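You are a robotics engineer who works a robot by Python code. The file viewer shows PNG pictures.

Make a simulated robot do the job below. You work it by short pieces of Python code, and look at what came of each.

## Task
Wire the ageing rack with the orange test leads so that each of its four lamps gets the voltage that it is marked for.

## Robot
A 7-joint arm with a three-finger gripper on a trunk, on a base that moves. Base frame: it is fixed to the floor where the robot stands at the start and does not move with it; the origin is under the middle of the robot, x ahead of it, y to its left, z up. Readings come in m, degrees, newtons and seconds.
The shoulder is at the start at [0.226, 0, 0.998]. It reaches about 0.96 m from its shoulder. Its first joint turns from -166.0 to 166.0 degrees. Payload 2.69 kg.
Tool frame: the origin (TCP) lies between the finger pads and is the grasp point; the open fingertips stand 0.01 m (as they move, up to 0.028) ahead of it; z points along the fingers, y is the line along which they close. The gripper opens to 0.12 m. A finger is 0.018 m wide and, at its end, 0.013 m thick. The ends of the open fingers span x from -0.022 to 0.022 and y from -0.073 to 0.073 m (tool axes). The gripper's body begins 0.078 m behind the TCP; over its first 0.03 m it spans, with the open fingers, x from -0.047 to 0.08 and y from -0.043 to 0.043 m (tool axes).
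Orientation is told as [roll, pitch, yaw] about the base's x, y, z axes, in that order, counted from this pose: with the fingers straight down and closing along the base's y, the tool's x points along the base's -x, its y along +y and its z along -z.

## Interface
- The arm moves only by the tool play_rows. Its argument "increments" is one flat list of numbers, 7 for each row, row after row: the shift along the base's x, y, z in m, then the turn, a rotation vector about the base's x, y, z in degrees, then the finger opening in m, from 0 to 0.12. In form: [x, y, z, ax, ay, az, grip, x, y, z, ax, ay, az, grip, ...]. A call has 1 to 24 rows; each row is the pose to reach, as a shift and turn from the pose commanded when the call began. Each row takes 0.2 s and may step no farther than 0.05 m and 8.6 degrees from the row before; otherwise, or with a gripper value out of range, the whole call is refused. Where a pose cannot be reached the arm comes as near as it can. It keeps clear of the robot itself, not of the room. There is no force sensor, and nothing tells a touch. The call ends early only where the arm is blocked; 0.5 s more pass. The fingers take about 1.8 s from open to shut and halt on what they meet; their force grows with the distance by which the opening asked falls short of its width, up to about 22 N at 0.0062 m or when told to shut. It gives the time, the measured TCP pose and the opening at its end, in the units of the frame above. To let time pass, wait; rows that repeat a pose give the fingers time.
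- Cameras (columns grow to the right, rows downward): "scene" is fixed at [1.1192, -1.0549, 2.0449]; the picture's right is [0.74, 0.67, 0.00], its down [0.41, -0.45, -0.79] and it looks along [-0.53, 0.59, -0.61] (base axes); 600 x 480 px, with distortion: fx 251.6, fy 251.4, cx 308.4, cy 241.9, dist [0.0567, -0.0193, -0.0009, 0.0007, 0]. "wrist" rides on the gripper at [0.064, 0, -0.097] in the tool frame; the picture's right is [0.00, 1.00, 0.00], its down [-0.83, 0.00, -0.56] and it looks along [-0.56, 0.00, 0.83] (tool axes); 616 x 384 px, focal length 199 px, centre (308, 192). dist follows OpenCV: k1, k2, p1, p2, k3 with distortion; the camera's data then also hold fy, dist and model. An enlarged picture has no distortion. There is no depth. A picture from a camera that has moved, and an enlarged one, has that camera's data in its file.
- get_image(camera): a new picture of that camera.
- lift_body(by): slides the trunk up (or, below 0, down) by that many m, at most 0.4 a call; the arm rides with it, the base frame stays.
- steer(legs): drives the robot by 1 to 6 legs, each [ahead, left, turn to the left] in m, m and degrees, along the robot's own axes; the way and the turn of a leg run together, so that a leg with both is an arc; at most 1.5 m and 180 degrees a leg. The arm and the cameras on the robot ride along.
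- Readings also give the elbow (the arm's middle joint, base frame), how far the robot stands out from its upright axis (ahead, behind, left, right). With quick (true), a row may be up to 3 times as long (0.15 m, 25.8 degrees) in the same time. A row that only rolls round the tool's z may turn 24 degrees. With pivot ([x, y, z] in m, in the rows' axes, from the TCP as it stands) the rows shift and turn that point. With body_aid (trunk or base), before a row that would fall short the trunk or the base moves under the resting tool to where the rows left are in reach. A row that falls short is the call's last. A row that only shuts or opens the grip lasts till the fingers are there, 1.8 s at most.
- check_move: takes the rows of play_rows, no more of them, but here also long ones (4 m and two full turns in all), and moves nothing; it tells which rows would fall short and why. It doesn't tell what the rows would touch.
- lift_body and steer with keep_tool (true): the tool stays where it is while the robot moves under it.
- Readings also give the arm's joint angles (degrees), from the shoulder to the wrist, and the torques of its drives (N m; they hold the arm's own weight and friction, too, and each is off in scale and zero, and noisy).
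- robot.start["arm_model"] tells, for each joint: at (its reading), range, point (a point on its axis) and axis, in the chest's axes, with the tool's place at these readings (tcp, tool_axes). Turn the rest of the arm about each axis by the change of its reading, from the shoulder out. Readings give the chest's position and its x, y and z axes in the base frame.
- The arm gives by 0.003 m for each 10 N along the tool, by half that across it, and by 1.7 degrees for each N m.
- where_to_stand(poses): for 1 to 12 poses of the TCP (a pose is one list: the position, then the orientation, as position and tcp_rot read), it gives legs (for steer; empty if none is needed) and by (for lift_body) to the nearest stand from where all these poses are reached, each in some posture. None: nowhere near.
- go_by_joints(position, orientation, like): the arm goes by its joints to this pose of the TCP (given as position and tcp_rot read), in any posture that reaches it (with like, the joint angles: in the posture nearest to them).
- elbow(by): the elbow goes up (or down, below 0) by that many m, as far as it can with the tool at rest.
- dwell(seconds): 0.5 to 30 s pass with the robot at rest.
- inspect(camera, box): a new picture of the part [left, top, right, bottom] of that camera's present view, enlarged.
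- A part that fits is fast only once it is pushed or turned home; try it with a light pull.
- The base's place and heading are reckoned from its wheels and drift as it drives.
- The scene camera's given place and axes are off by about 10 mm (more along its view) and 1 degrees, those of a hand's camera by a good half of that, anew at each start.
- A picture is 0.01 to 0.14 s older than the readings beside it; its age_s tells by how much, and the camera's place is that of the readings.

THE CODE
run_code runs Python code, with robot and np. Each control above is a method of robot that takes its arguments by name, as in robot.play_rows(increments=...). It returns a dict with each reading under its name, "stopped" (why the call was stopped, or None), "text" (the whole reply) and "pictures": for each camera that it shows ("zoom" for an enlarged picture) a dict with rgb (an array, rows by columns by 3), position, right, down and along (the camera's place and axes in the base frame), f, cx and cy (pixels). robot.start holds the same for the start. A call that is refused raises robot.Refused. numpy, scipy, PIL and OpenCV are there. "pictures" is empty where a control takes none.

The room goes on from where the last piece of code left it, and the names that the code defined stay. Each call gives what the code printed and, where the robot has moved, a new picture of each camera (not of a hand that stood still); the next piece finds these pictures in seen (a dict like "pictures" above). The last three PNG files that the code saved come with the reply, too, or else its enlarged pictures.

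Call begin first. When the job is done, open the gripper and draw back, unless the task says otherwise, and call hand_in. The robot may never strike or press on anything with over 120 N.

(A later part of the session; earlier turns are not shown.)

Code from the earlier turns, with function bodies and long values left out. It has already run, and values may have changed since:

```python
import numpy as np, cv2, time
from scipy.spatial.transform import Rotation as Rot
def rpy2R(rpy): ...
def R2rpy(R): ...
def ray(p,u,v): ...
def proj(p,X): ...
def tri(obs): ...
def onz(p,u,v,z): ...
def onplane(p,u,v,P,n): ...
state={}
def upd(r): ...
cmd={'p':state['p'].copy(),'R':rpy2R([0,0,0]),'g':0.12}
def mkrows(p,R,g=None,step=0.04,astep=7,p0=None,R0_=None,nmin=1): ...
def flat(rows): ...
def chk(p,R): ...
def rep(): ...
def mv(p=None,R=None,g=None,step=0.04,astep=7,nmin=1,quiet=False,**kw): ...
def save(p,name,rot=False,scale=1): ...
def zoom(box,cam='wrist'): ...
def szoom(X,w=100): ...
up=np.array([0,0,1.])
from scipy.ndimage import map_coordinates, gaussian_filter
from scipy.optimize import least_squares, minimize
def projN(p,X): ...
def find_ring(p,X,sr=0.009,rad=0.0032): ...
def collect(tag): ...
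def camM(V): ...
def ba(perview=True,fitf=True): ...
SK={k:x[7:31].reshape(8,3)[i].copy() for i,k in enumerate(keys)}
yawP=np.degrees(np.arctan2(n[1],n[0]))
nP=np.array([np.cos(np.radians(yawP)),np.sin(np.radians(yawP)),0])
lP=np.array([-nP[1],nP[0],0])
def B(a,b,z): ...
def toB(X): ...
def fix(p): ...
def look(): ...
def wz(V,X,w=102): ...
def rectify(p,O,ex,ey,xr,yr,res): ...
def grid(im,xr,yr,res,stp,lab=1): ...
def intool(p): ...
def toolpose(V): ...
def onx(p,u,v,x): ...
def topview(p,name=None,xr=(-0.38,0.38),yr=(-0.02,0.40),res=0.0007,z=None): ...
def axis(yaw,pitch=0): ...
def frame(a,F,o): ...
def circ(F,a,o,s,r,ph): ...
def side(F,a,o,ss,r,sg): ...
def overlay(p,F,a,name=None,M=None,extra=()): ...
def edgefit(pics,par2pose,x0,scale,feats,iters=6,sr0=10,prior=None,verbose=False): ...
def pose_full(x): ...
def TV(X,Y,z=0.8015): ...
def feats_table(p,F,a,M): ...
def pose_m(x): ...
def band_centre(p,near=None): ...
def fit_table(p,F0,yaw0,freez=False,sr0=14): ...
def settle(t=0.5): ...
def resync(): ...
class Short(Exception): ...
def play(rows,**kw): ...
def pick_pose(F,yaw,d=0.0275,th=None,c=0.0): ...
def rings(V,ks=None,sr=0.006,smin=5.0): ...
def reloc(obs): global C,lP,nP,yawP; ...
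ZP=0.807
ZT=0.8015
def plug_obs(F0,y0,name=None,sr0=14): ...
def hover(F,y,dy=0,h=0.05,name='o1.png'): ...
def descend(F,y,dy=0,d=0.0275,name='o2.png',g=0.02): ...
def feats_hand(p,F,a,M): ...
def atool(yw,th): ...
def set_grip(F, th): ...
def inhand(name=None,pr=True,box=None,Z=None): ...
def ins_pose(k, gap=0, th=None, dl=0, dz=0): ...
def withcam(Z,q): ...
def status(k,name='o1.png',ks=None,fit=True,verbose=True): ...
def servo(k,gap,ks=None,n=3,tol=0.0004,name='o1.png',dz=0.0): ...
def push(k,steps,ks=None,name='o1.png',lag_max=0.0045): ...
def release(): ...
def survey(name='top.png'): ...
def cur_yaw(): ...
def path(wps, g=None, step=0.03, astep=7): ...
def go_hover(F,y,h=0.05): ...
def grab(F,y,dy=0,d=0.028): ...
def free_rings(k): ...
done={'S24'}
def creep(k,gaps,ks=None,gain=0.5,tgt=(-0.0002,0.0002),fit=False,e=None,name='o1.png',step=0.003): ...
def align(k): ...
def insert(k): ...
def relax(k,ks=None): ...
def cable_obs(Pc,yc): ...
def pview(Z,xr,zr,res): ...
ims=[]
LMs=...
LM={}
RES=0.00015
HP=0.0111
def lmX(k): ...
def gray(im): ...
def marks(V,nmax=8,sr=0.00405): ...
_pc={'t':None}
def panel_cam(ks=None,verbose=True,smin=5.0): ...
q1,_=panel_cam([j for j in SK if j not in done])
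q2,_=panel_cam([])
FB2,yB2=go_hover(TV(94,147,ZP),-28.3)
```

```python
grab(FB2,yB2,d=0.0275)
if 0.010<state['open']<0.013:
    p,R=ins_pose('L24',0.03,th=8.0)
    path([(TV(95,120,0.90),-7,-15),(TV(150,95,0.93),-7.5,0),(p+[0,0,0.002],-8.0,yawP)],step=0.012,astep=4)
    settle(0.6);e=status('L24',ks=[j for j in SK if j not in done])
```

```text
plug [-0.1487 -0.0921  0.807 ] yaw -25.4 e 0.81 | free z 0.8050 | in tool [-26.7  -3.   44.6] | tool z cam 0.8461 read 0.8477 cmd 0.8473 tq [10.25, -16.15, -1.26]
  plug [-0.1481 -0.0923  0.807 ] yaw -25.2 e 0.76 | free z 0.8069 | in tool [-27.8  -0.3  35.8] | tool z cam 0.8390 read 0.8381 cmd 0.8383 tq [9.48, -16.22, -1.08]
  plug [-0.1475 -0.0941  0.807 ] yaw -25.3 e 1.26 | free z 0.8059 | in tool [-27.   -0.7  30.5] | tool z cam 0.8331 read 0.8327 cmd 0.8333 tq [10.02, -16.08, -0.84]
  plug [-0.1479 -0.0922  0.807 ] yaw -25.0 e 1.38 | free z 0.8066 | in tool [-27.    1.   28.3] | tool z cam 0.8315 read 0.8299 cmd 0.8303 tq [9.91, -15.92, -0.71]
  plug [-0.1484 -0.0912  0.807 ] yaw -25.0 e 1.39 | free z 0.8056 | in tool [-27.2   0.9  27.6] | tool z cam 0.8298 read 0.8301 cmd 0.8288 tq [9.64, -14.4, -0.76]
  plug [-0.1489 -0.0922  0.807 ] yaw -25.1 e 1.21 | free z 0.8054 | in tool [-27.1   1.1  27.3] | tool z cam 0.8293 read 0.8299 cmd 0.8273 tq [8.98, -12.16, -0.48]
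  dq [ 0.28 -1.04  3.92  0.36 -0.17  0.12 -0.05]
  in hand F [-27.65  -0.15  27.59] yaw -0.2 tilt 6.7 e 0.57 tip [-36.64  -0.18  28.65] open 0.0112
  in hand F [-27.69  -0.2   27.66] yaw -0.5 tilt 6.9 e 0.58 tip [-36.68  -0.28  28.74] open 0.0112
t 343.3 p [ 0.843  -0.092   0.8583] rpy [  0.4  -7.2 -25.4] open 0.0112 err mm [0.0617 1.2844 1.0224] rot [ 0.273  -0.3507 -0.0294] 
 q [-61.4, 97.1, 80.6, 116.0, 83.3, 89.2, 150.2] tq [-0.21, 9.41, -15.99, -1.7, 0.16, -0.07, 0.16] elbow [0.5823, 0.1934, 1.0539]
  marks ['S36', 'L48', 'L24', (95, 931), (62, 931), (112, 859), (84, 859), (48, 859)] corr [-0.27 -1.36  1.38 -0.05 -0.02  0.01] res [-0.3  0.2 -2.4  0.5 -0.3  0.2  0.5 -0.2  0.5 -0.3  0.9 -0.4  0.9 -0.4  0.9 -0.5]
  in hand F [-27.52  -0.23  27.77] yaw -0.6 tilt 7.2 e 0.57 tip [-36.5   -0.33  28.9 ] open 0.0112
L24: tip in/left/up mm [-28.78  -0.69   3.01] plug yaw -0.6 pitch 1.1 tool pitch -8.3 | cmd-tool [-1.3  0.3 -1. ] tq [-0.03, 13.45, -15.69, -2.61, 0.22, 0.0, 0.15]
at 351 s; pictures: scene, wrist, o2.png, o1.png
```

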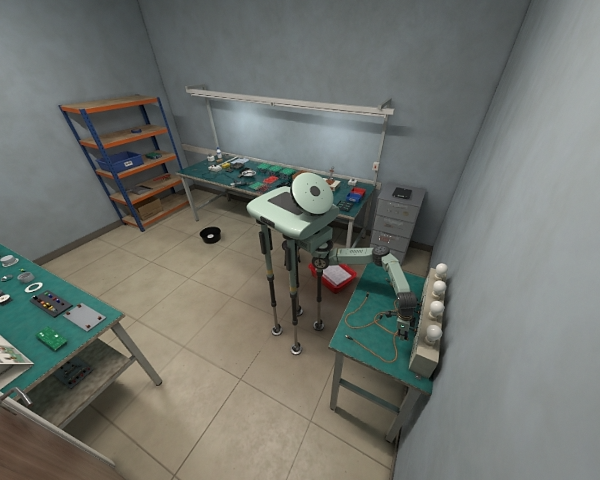

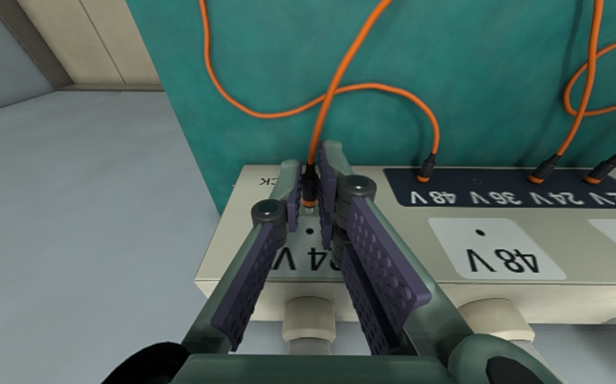

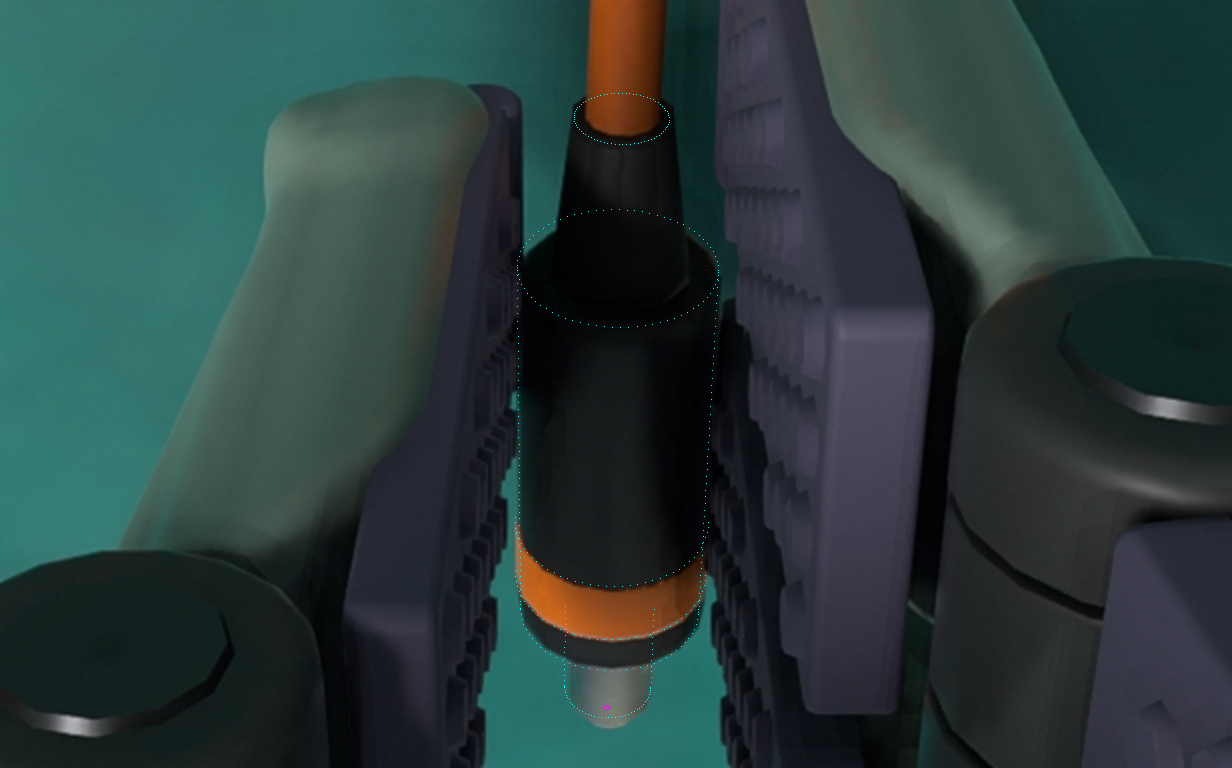

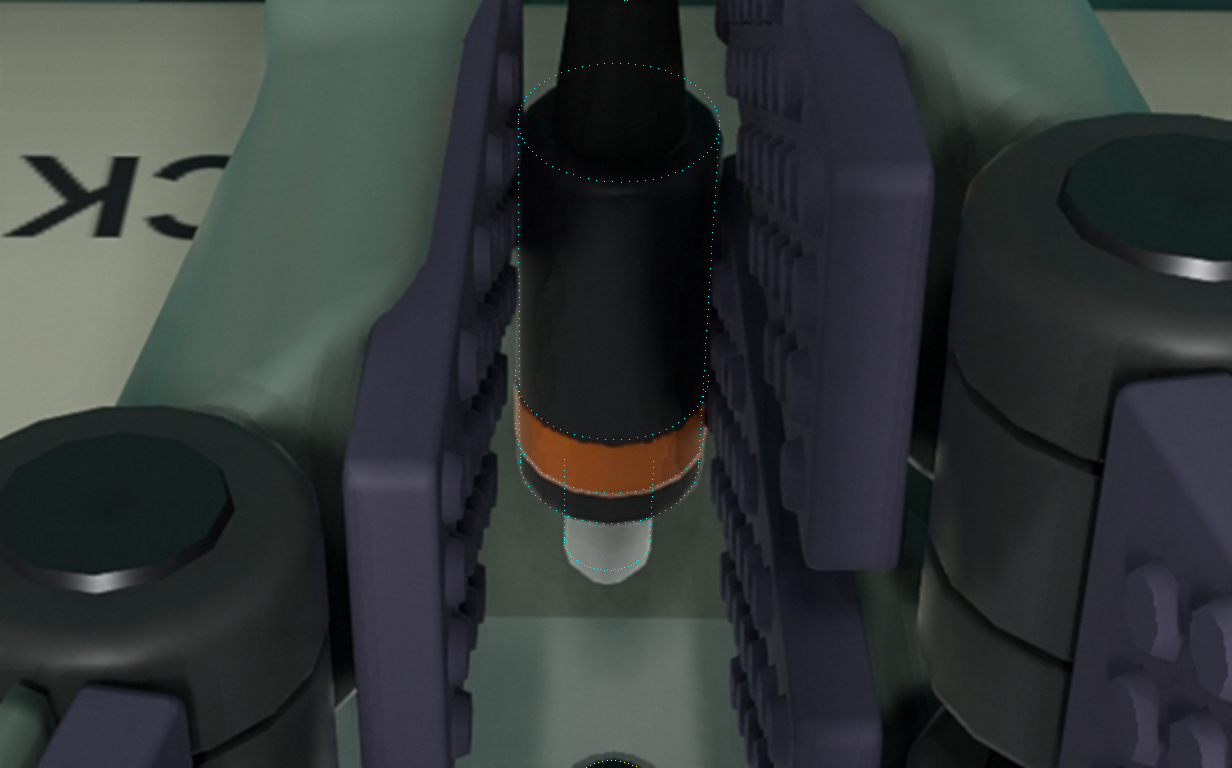

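```python
mv(R=rpy2R([0,-8.6,yawP+0.4]),quiet=True);settle(0.5)
e=align('L24');tqfree=np.array(state['r']['joint torques'])
save(szoom(SK['L24']+[0,0,0.07],70),'s.png',scale=1.5)
```

```text
L24: tip in/left/up mm [-28.62  -0.31   3.23] plug yaw -0.1 pitch 1.5 tool pitch -8.7 | cmd-tool [-1.2  0.3 -0.9] tq [-0.11, 13.13, -15.64, -2.46, 0.26, 0.0, 0.1]
L24: tip in/left/up mm [-17.01  -0.2    0.66] plug yaw -0.2 pitch 1.5 tool pitch -8.7 | cmd-tool [-0.3  0.3 -0.9] tq [-0.09, 13.49, -15.46, -2.11, 0.24, -0.03, 0.09]
L24: tip in/left/up mm [-9.17  0.69  1.1 ] plug yaw -0.1 pitch 1.5 tool pitch -8.7 | cmd-tool [-0.1 -0.6 -1.6] tq [-0.15, 13.75, -15.37, -2.2, 0.22, 0.01, 0.07]
  in hand F [-27.52  -0.16  27.74] yaw -0.7 tilt 7.1 e 0.51 tip [-36.5   -0.27  28.87] open 0.0112
L24: tip in/left/up mm [-9.17  0.74  1.14] plug yaw -0.2 pitch 1.6 tool pitch -8.7 | cmd-tool [-0.1 -0.6 -1.6] tq [-0.15, 13.75, -15.37, -2.2, 0.22, 0.01, 0.07]
L24: tip in/left/up mm [-5.01  0.56  0.06] plug yaw -0.2 pitch 1.6 tool pitch -8.7 | cmd-tool [-0.1 -0.9 -1. ] tq [-0.23, 13.87, -15.19, -2.2, 0.21, -0.07, 0.08]
L24: tip in/left/up mm [-2.05  0.05 -0.13] plug yaw -0.2 pitch 1.5 tool pitch -8.7 | cmd-tool [-0.5 -0.7 -0.7] tq [-0.15, 13.83, -15.04, -2.26, 0.23, -0.03, 0.09]
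at 358 s; pictures: scene, wrist, o1.png, s.png
```

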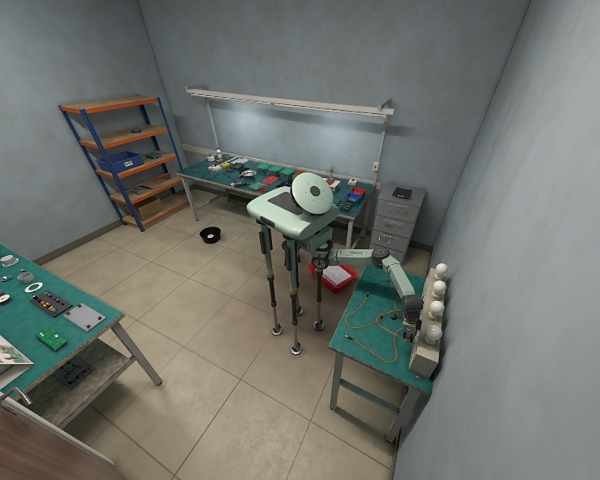

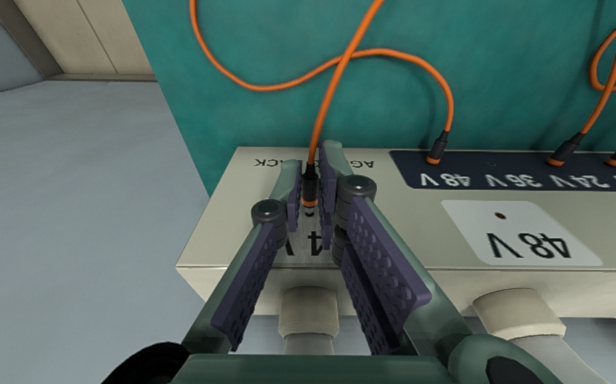

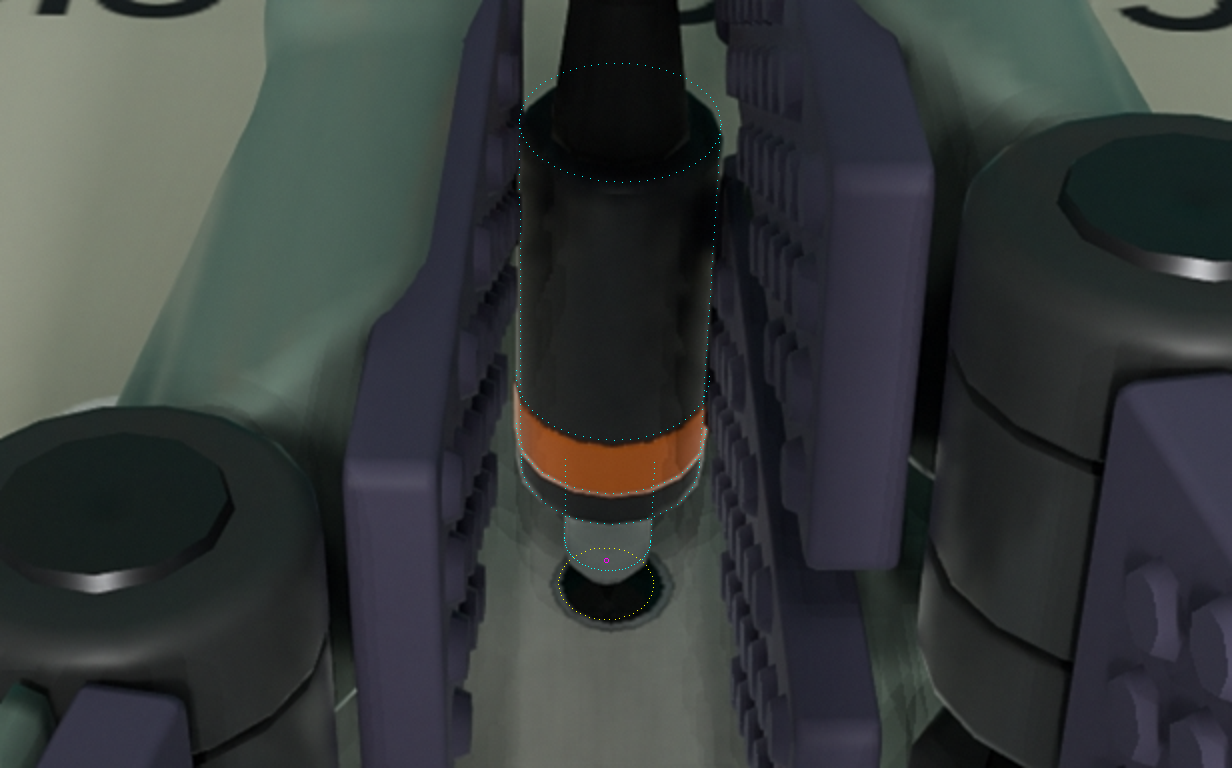

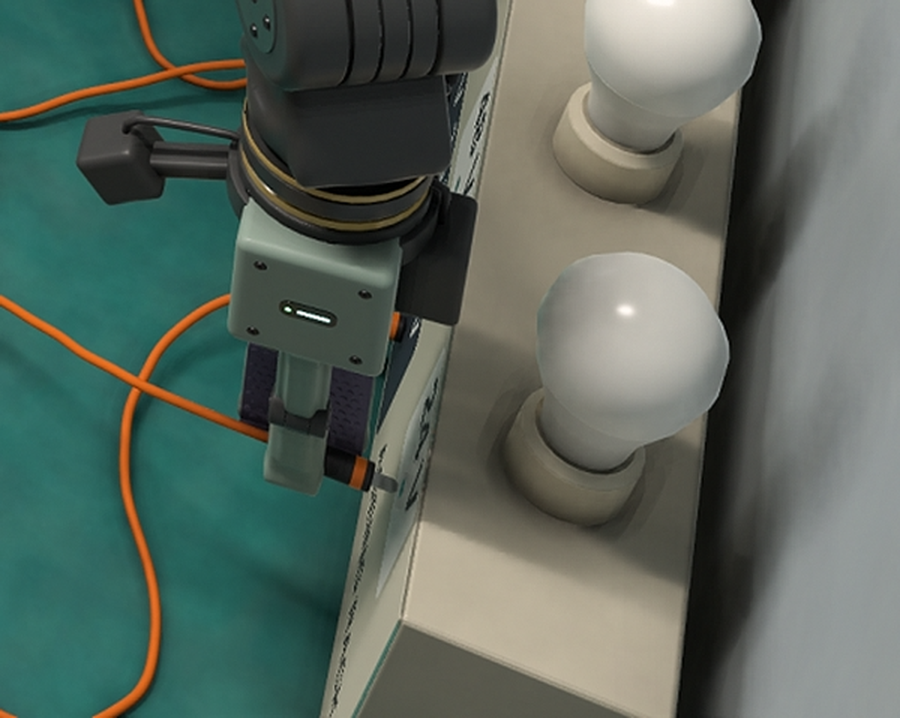

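```python
ok=insert('L24')
if ok: e=relax('L24')
```

```text
in hand F [-27.54  -0.08  27.63] yaw -0.4 tilt 6.8 e 0.47 tip [-36.53  -0.14  28.7 ] open 0.0112
L24: tip in/left/up mm [-0.04  0.09  0.22] plug yaw 0.2 pitch 1.7 tool pitch -8.6 | cmd-tool [ 0.9 -0.5 -1. ] tq [1.56, 14.22, -15.82, -2.13, 0.3, -0.78, 0.18]
  in hand F [-27.55  -0.08  27.62] yaw -0.4 tilt 6.8 e 0.44 tip [-36.54  -0.15  28.69] open 0.0112
L24: tip in/left/up mm [1.76 0.1  0.21] plug yaw 0.1 pitch 1.8 tool pitch -8.6 | cmd-tool [ 1.1 -0.6 -1. ] tq [0.19, 13.58, -14.86, -3.15, 0.67, -0.93, 0.17]
  in hand F [-27.55  -0.09  27.62] yaw -0.4 tilt 6.8 e 0.54 tip [-36.53  -0.16  28.69] open 0.0112
L24: tip in/left/up mm [2.93 0.1  0.23] plug yaw 0.1 pitch 1.5 tool pitch -8.3 | cmd-tool [ 1.9 -0.6 -1.2] tq [0.0, 14.81, -15.46, -3.66, 1.04, -1.41, 0.2]
  in hand F [-27.54  -0.06  27.6 ] yaw -0.2 tilt 6.7 e 0.58 tip [-36.53  -0.09  28.66] open 0.0112
L24: tip in/left/up mm [3.73 0.08 0.21] plug yaw 0.3 pitch 1.6 tool pitch -8.3 | cmd-tool [ 3.  -0.4 -1.1] tq [-0.3, 14.48, -14.76, -4.02, 1.28, -1.79, 0.17]
  in hand F [-27.55  -0.05  27.6 ] yaw -0.3 tilt 6.7 e 0.57 tip [-36.54  -0.09  28.66] open 0.0112
L24: tip in/left/up mm [6.24 0.05 0.25] plug yaw 0.3 pitch 1.6 tool pitch -8.3 | cmd-tool [ 2.5 -0.4 -1.2] tq [-0.17, 14.04, -14.9, -4.07, 1.24, -1.78, 0.2]
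  in hand F [-27.58  -0.06  27.54] yaw -0.4 tilt 6.6 e 0.49 tip [-36.57  -0.12  28.58] open 0.0112
L24: tip in/left/up mm [8.45 0.03 0.41] plug yaw 0.3 pitch 1.7 tool pitch -8.3 | cmd-tool [ 2.3 -0.3 -1.3] tq [0.34, 14.36, -14.61, -4.04, 1.24, -2.06, 0.2]
  in hand F [-27.57  -0.06  27.54] yaw -0.3 tilt 6.6 e 0.55 tip [-36.57  -0.11  28.58] open 0.0112
L24: tip in/left/up mm [8.51 0.08 0.41] plug yaw 0.3 pitch 1.3 tool pitch -7.9 | cmd-tool [ 3.6 -0.4 -1.5] tq [-0.21, 15.09, -15.57, -4.76, 1.71, -2.66, 0.22]
HOME
  in hand F [-27.62  -0.05  27.68] yaw -0.3 tilt 6.9 e 0.53 tip [-36.61  -0.1   28.77] open 0.0112
L24: tip in/left/up mm [8.57 0.09 0.27] plug yaw 0.3 pitch 1.3 tool pitch -8.2 | cmd-tool [ 0.1 -0.4 -1.3] tq [0.77, 14.71, -15.76, -2.67, 0.83, -1.66, 0.2]
  pull torque -1.63 depth 0.008571900218477601
  in hand F [-27.61  -0.04  27.64] yaw -0.2 tilt 6.8 e 0.58 tip [-36.6   -0.07  28.72] open 0.0112
L24: tip in/left/up mm [8.55 0.12 0.33] plug yaw 0.4 pitch 1.3 tool pitch -8.1 | cmd-tool [ 1.7 -0.4 -1.4] tq [-0.09, 14.93, -15.29, -4.16, 1.22, -1.82, 0.22]
at 368 s; pictures: scene, wrist, o1.png
```

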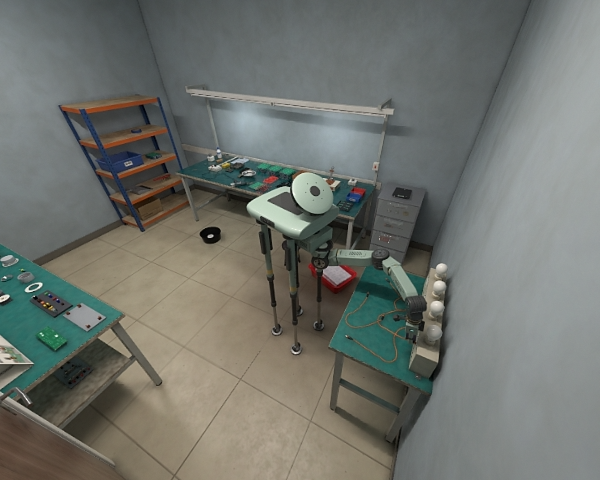

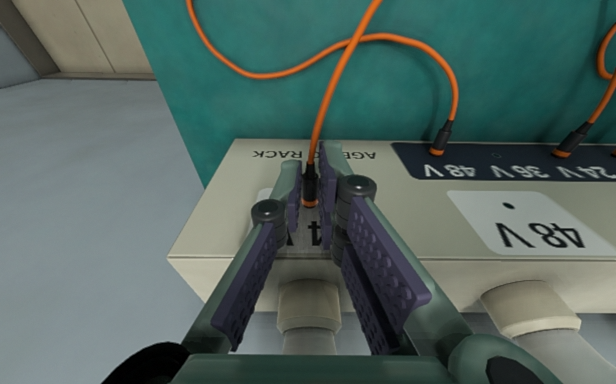

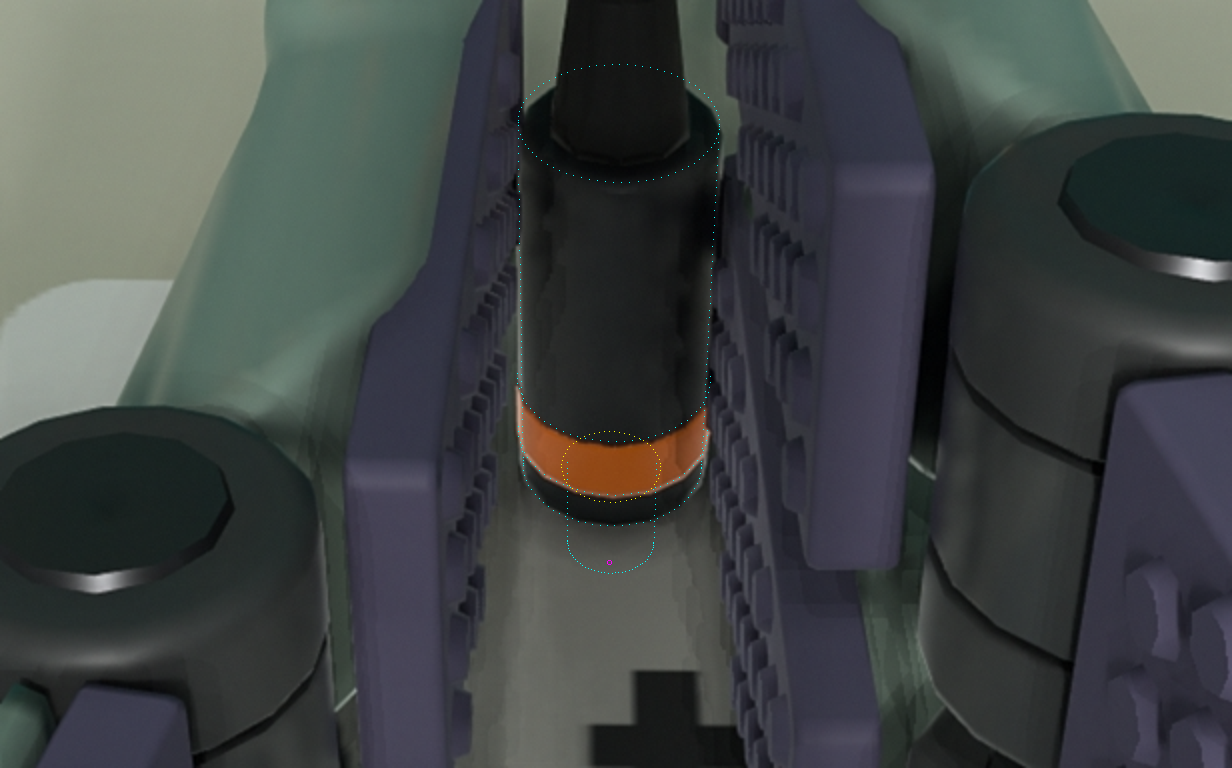

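```python
def relax(k,ks=None):
    ks=ks or free_rings(k)
    e0=status(k,None,ks,verbose=False)
    def pullN(): return (np.array(state['r']['joint torques'])-tqfree)[5]
    back=0
    while pullN()<0.55 and back<0.011:
        s=0.002 if pullN()<-1.3 else 0.0008
        mv(cmd['p']-s*nP,step=0.001,quiet=True);settle(0.5);back+=s;e=status(k,None,ks,verbose=False)
        if e[0]<e0[0]-0.0005: print('IT CAME OUT');break
    print('  pull torque',pullN(),'depth',e[0],'was',e0[0])
    mv(cmd['p']+0.0016*nP,step=0.001,quiet=True);settle(0.5);e=status(k,'o1.png',ks,verbose=False)
    return e
for s in (0.002,0.0012,0.001):
    mv(cmd['p']+s*nP,step=0.001,quiet=True);settle(0.5);e=status('L24',None,free_rings('L24'),verbose=False)
    if state['r']['joint torques'][5]<-3.3: break
save(szoom(SK['L24']+[0,0,0.05],60),'s.png',scale=1.5)
e=relax('L24')
```

```text
in hand F [-27.57  -0.04  27.55] yaw -0.3 tilt 6.6 e 0.67 tip [-36.56  -0.1   28.59] open 0.0112
L24: tip in/left/up mm [8.51 0.04 0.42] plug yaw 0.3 pitch 1.3 tool pitch -7.9 | cmd-tool [ 3.6 -0.3 -1.6] tq [-0.13, 15.42, -15.64, -5.12, 1.75, -2.7, 0.21]
  in hand F [-27.22  -0.05  27.78] yaw -0.3 tilt 7.4 e 0.49 tip [-36.2   -0.1   28.94] open 0.0112
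L24: tip in/left/up mm [8.6  0.04 0.3 ] plug yaw 0.3 pitch 0.2 tool pitch -7.6 | cmd-tool [ 4.3 -0.3 -2.1] tq [-1.4, 15.66, -15.49, -6.1, 2.54, -3.67, 0.2]
  in hand F [-27.23  -0.05  27.78] yaw -0.3 tilt 7.4 e 0.52 tip [-36.2   -0.11  28.94] open 0.0112
L24: tip in/left/up mm [8.61 0.04 0.3 ] plug yaw 0.2 pitch 0.2 tool pitch -7.6 | cmd-tool [ 4.3 -0.3 -2.1] tq [-1.4, 15.66, -15.49, -6.1, 2.54, -3.67, 0.2]
  in hand F [-27.21  -0.07  27.78] yaw -0.3 tilt 7.4 e 0.53 tip [-36.18  -0.12  28.94] open 0.0112
L24: tip in/left/up mm [ 8.62 -0.04  0.3 ] plug yaw 0.2 pitch 0.7 tool pitch -8.1 | cmd-tool [ 2.4 -0.4 -1.7] tq [-0.87, 14.5, -14.47, -4.69, 1.58, -2.08, 0.17]
  in hand F [-27.21  -0.09  27.79] yaw -0.3 tilt 7.4 e 0.61 tip [-36.19  -0.14  28.95] open 0.0112
L24: tip in/left/up mm [8.56 0.04 0.39] plug yaw 0.2 pitch 1.1 tool pitch -8.5 | cmd-tool [ 0.7 -0.5 -1.5] tq [-0.15, 14.25, -14.3, -3.03, 0.75, -1.03, 0.12]
  in hand F [-27.23  -0.08  27.84] yaw -0.3 tilt 7.5 e 0.51 tip [-36.2   -0.13  29.03] open 0.0112
L24: tip in/left/up mm [8.55 0.03 0.36] plug yaw 0.2 pitch 1.1 tool pitch -8.6 | cmd-tool [-0.  -0.5 -1.5] tq [0.66, 13.72, -14.71, -2.57, 0.45, -0.7, 0.1]
  in hand F [-27.26  -0.07  27.9 ] yaw -0.2 tilt 7.7 e 0.50 tip [-36.23  -0.1   29.11] open 0.0112
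L24: tip in/left/up mm [8.61 0.11 0.28] plug yaw 0.3 pitch 1.0 tool pitch -8.7 | cmd-tool [-0.8 -0.7 -1.4] tq [-0.03, 13.51, -13.92, -1.37, 0.2, -0.12, 0.09]
  in hand F [-27.21  -0.09  27.79] yaw -0.4 tilt 7.4 e 0.53 tip [-36.19  -0.14  28.96] open 0.0112
L24: tip in/left/up mm [8.49 0.06 0.39] plug yaw 0.1 pitch 1.5 tool pitch -8.9 | cmd-tool [-1.5 -0.6 -1.2] tq [1.25, 13.31, -14.21, -0.87, -0.31, 0.18, 0.13]
  in hand F [-27.21  -0.09  27.79] yaw -0.3 tilt 7.4 e 0.53 tip [-36.19  -0.14  28.96] open 0.0112
L24: tip in/left/up mm [8.49 0.07 0.4 ] plug yaw 0.1 pitch 1.5 tool pitch -8.9 | cmd-tool [-2.3 -0.6 -1.2] tq [1.35, 12.97, -13.92, -0.56, -0.36, 0.22, 0.11]
  in hand F [-27.25  -0.09  27.87] yaw -0.4 tilt 7.6 e 0.53 tip [-36.22  -0.15  29.06] open 0.0112
L24: tip in/left/up mm [8.53 0.09 0.31] plug yaw 0.2 pitch 1.5 tool pitch -9.1 | cmd-tool [-3.  -0.6 -1.1] tq [2.2, 12.7, -14.26, 0.48, -0.77, 0.38, 0.08]
  in hand F [-27.25  -0.11  27.87] yaw -0.5 tilt 7.6 e 0.48 tip [-36.22  -0.18  29.07] open 0.0112
L24: tip in/left/up mm [8.5  0.07 0.32] plug yaw 0.1 pitch 1.5 tool pitch -9.1 | cmd-tool [-3.8 -0.6 -1.1] tq [3.48, 13.05, -15.27, 0.79, -1.13, 0.56, 0.1]
  pull torque 0.5900000000000001 depth 0.008504531492151452 was 0.008605229377150978
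  in hand F [-27.26  -0.1   27.88] yaw -0.4 tilt 7.6 e 0.48 tip [-36.23  -0.17  29.08] open 0.0112
L24: tip in/left/up mm [8.51 0.08 0.29] plug yaw 0.1 pitch 1.5 tool pitch -9.1 | cmd-tool [-2.1 -0.6 -1.1] tq [2.62, 12.77, -14.33, 0.23, -0.84, 0.37, 0.14]
at 379 s; pictures: scene, wrist, s.png, o1.png
```

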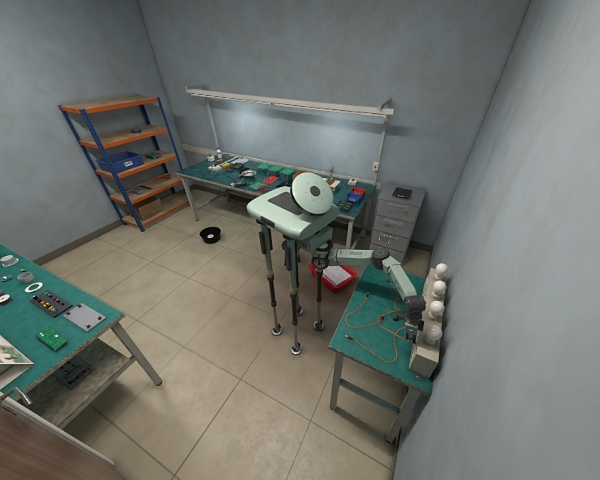

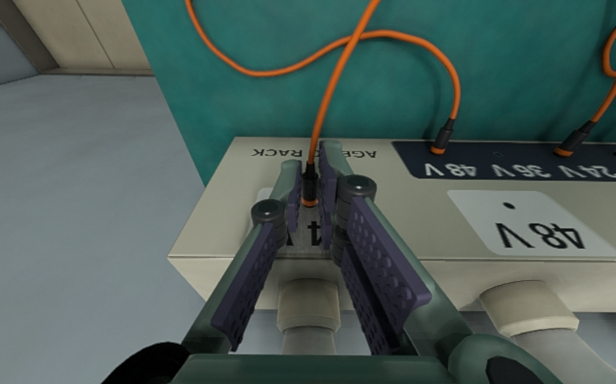

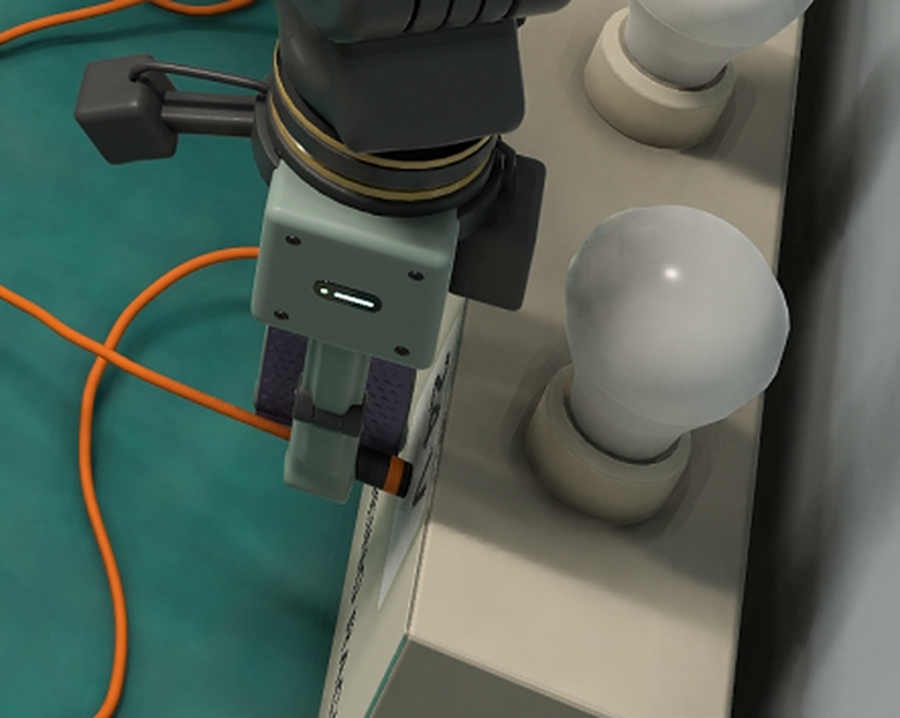

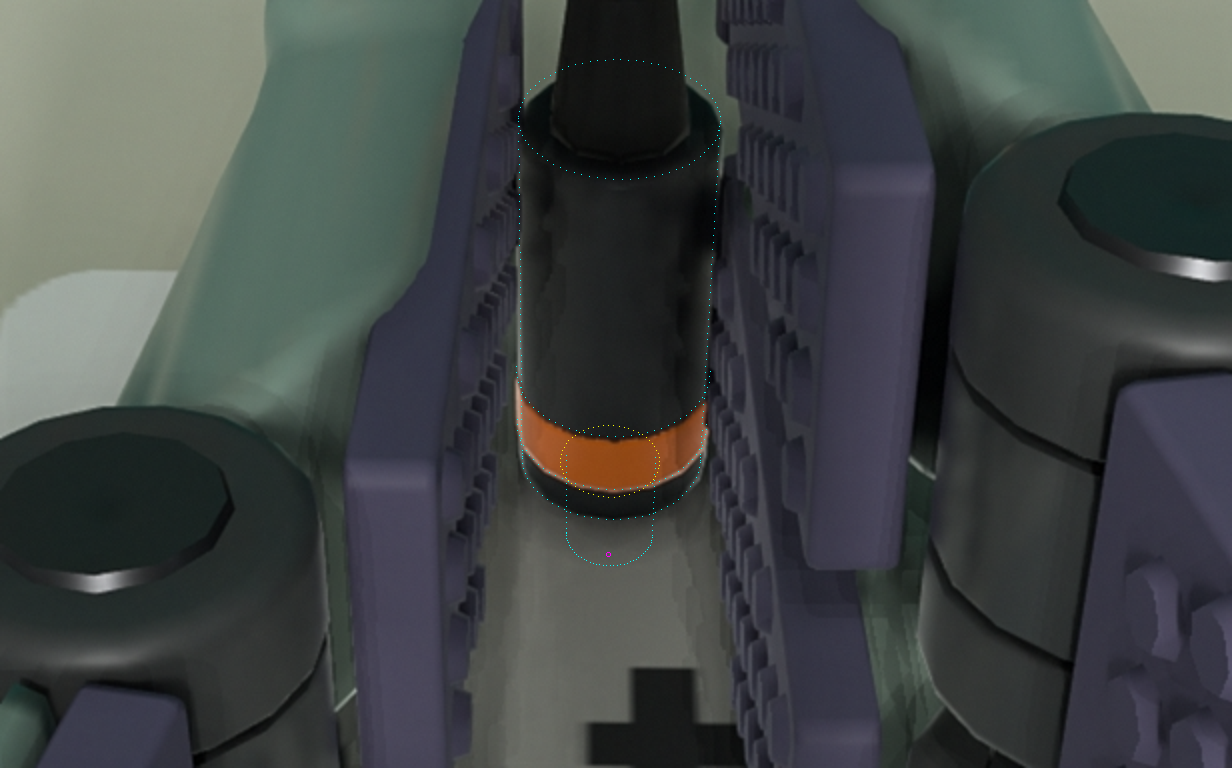

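```python
mv(cmd['p']+0.001*nP,quiet=True);done.add('L24');release();survey()
```

```text
at 390 s; pictures: scene, wrist, top.png
```

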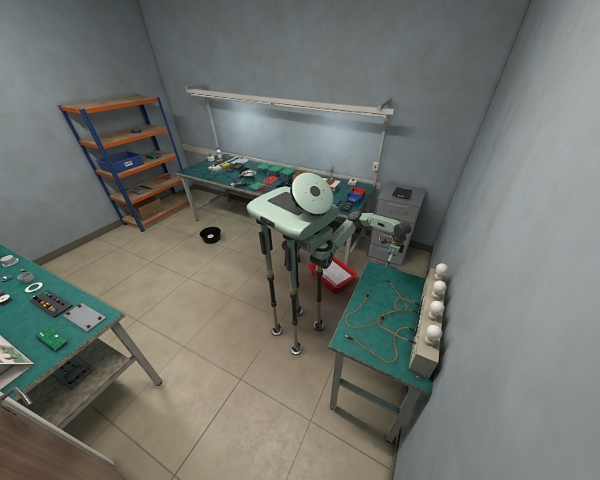

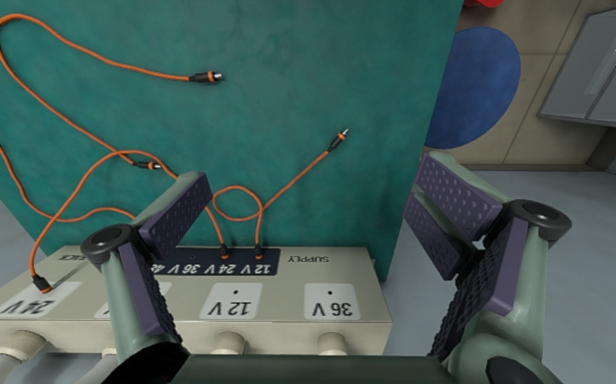

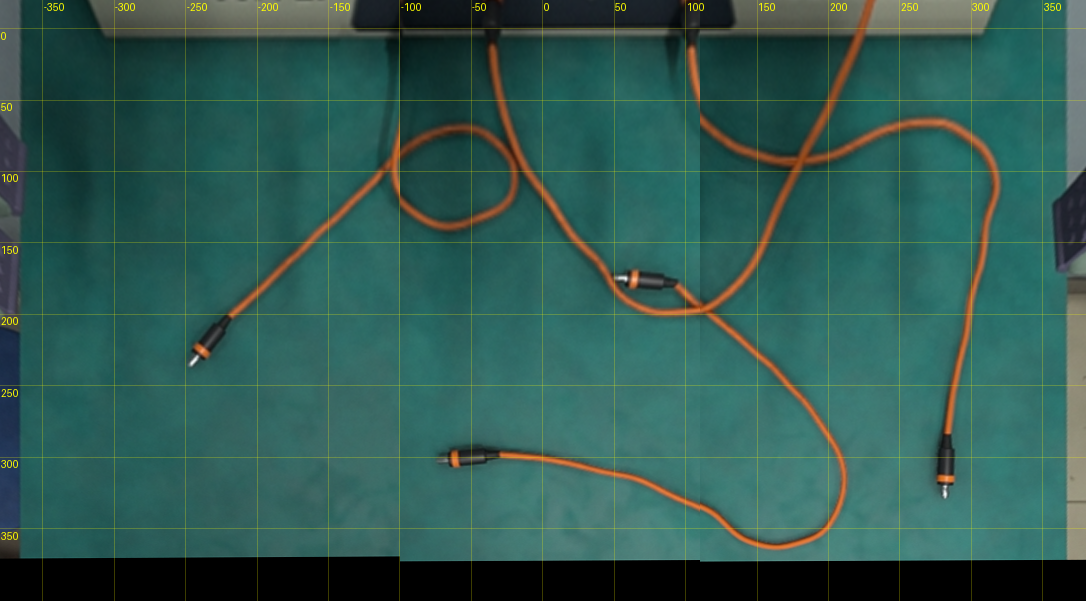

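```python
path([(TV(80,190,0.97),6,yawP),(TV(85,175,0.93),15,yawP)],g=0.12);settle(0.6)
Va=look();Ca=wz(Va,TV(90,185,0.805),200)
path([(TV(85,270,0.92),-15,yawP)]);settle(0.6)
Vb=look();Cb=wz(Vb,TV(90,185,0.805),200)
xr=(0.0,0.2);yr=(0.1,0.26)
save(np.hstack([np.array(grid(rectify(c,B(0,0,ZT+0.002),-lP,-nP,xr,yr,0.00035),xr,yr,0.00035,0.02)) for c in (Ca,Cb)]),'c.png')
print(toB(Va['position']),toB(Vb['position']))
save(szoom(TV(90,185,0.82),50),'s.png',scale=1.5)
```

```text
[-0.2122 -0.0899  1.0346] [-0.3522 -0.0868  0.9909]
at 395 s; pictures: scene, wrist, c.png, s.png
```

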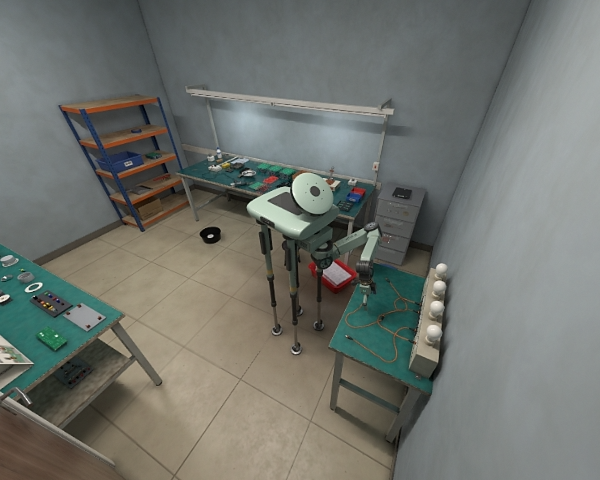

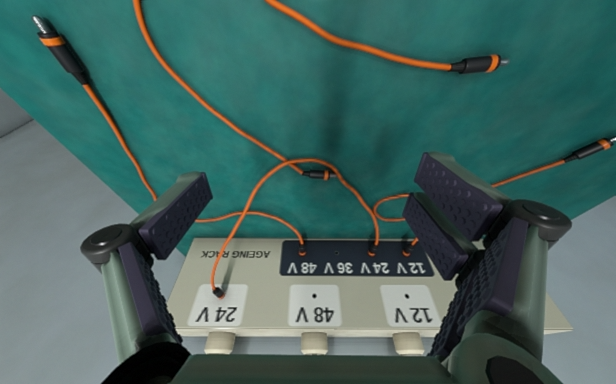

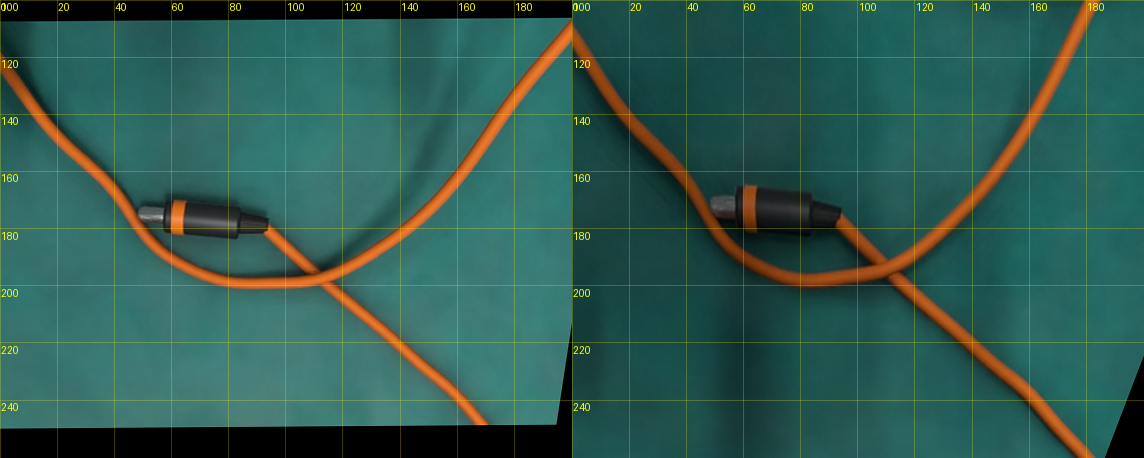

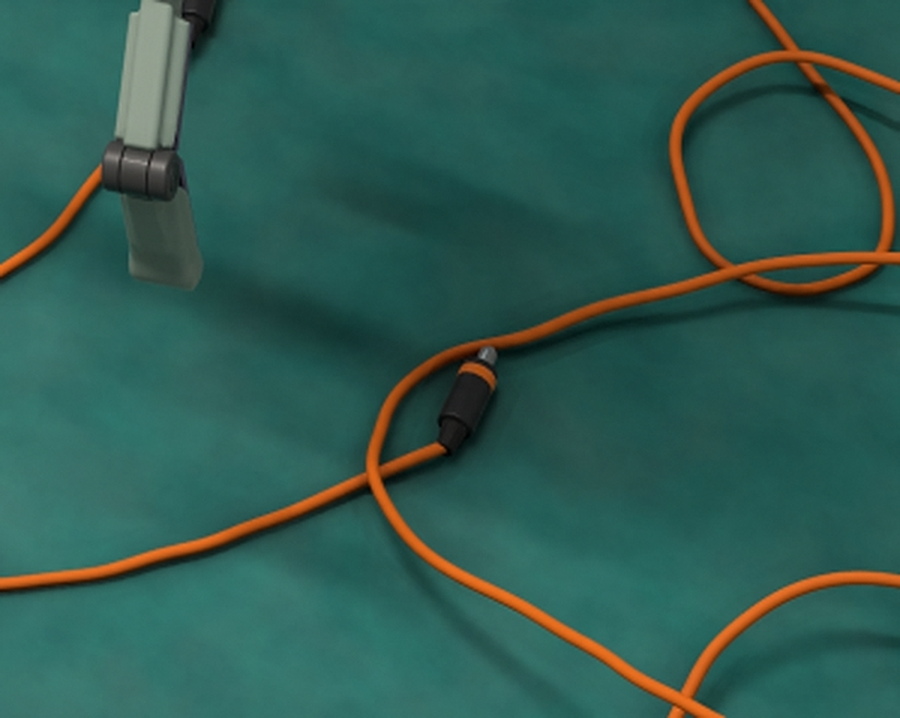

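```python
def pinch(Pc,yc):
    path([(np.array([Pc[0],Pc[1],0.93]),0,yc),(Pc+[0,0,0.0253+0.03],0,yc)],g=0.024);settle(0.6)
    Pc,y2,tp=cable_obs(Pc,yc);R=rpy2R([0,0,(yc+y2)/2])
    mv([Pc[0],Pc[1],0.835],R,g=0.014,step=0.012,quiet=True);settle(0.5);tq0=np.array(state['r']['joint torques'])
    for z in (0.829,0.827,0.8255,0.824):
        mv([Pc[0],Pc[1],z],quiet=True);settle(0.5);dq=np.array(state['r']['joint torques'])-tq0;print(z,state['p'][2],dq[1:4])
        if np.hypot(dq[1],dq[2])>1.6: break
    mv(g=0.0,quiet=True);settle(0.8)
    mv(cmd['p']+[0,0,0.012],step=0.006);settle(0.5)
pinch(TV(153,232,ZT+0.002),yawP+48)
if state['open']>0.002:
    mv(TV(200,285,0.865),step=0.006,quiet=True);settle(0.6)
save(szoom(TV(150,240,0.83),70),'s.png',scale=1.5)
```

```text
cable off -0.765717733981693 ang -0.35493942155978137 3964
0.829 0.8286 [0.47 0.07 0.3 ]
0.827 0.8272 [0.18 0.99 0.48]
0.8255 0.8272 [-0.57  3.44  1.38]
t 405.5 p [ 0.8063 -0.183   0.838 ] rpy [-0.1  0.  62.8] open 0.004 err mm [-0.5341  2.1561  0.5   ] rot [-0.0457 -0.0889  0.0063] 
 q [-48.7, 104.6, 87.7, 117.3, 75.9, 85.4, 49.2] tq [0.41, 9.71, -15.57, -2.54, 0.05, -0.01, 0.06] elbow [0.6408, 0.1402, 1.0961]
at 411 s; pictures: scene, wrist, s.png
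```

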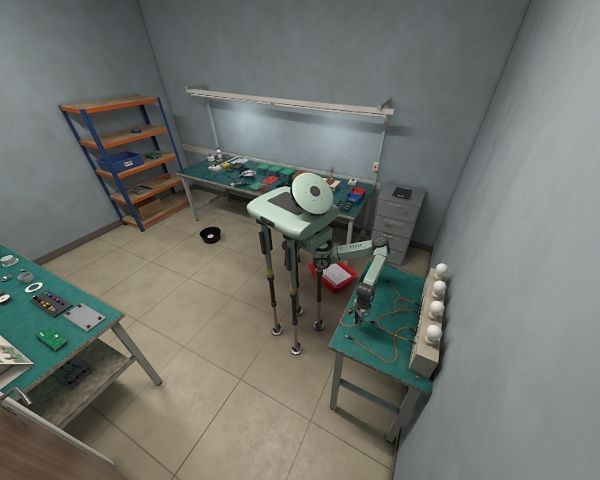

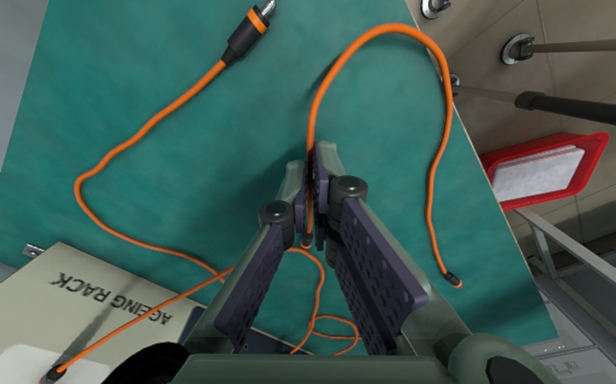

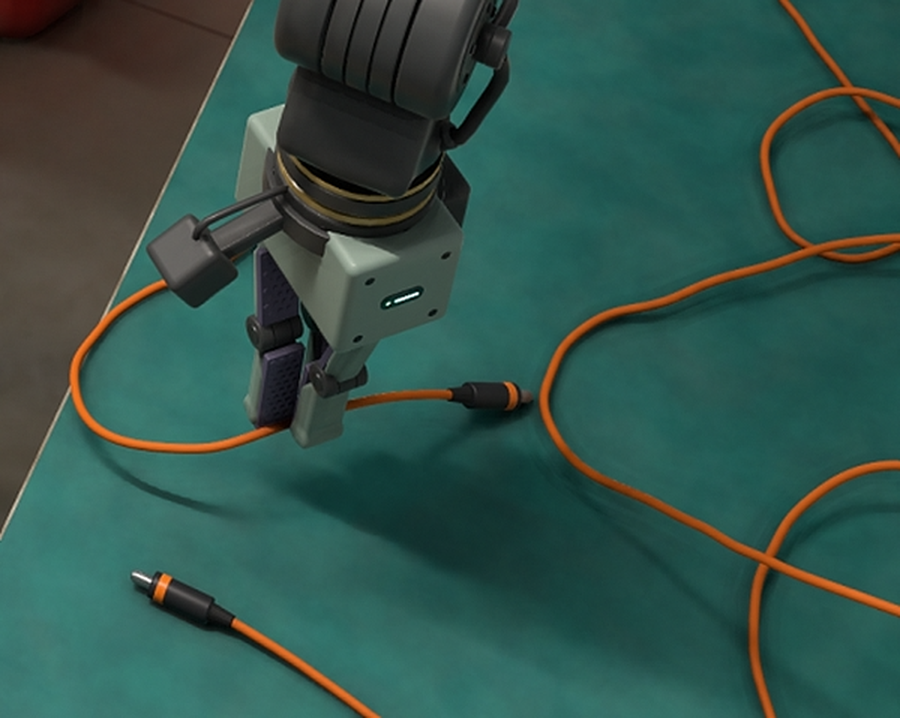

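```python
mv(TV(198,287,0.905),step=0.008,quiet=True)
path([(TV(175,280,0.905),0,yawP+85)],step=0.006,astep=3);settle(0.6)
save(szoom(TV(130,260,0.83),70),'s0.png')
mv(TV(190,280,0.85),step=0.006,quiet=True);mv(TV(194,280,0.8305),step=0.005,quiet=True);settle(0.6)
save(szoom(TV(130,260,0.83),70),'s.png',scale=1.5)
```

```text
at 422 s; pictures: scene, wrist, s0.png, s.png
```

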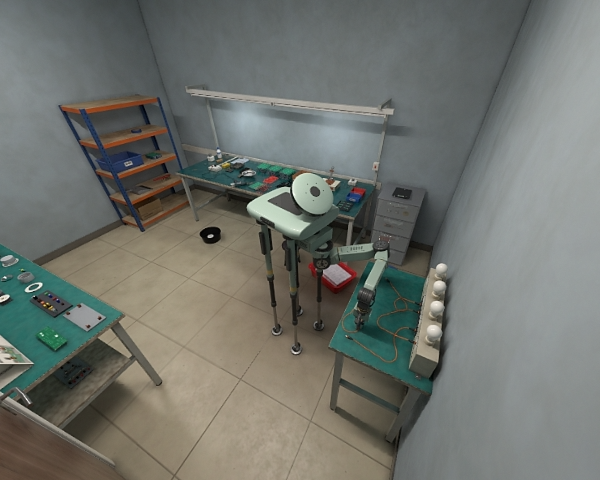

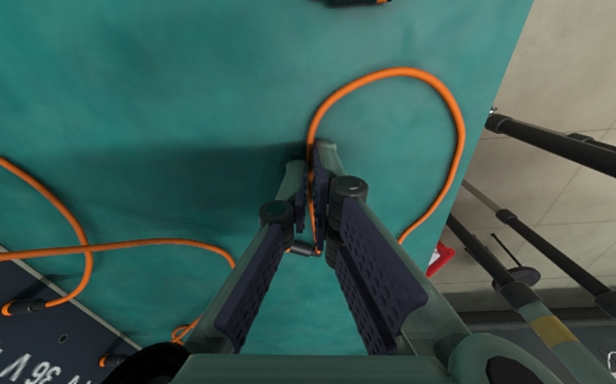

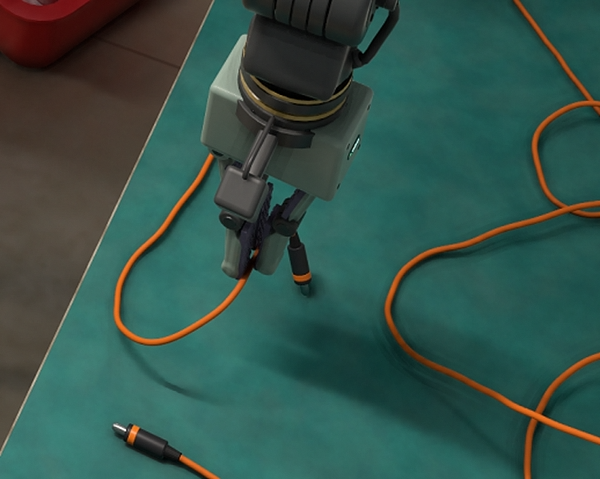

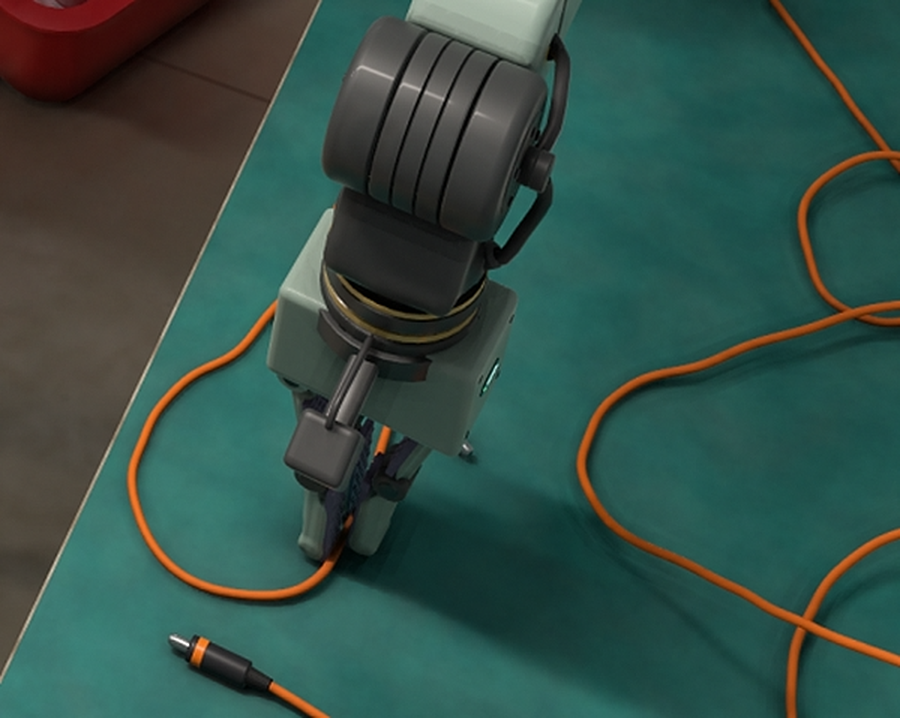

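```python
mv(TV(198,280,0.838),step=0.005,quiet=True)
mv(TV(224,284,0.838),step=0.004,quiet=True);mv(TV(226,284,0.8305),step=0.004,quiet=True);settle(0.5)
mv(g=0.018,quiet=True);settle(0.5)
mv(cmd['p']+[0,0,0.06],step=0.015,quiet=True)
path([(TV(180,240,0.99),0,yawP)])
survey()
```

```text
at 439 s; pictures: scene, wrist, top.png
```

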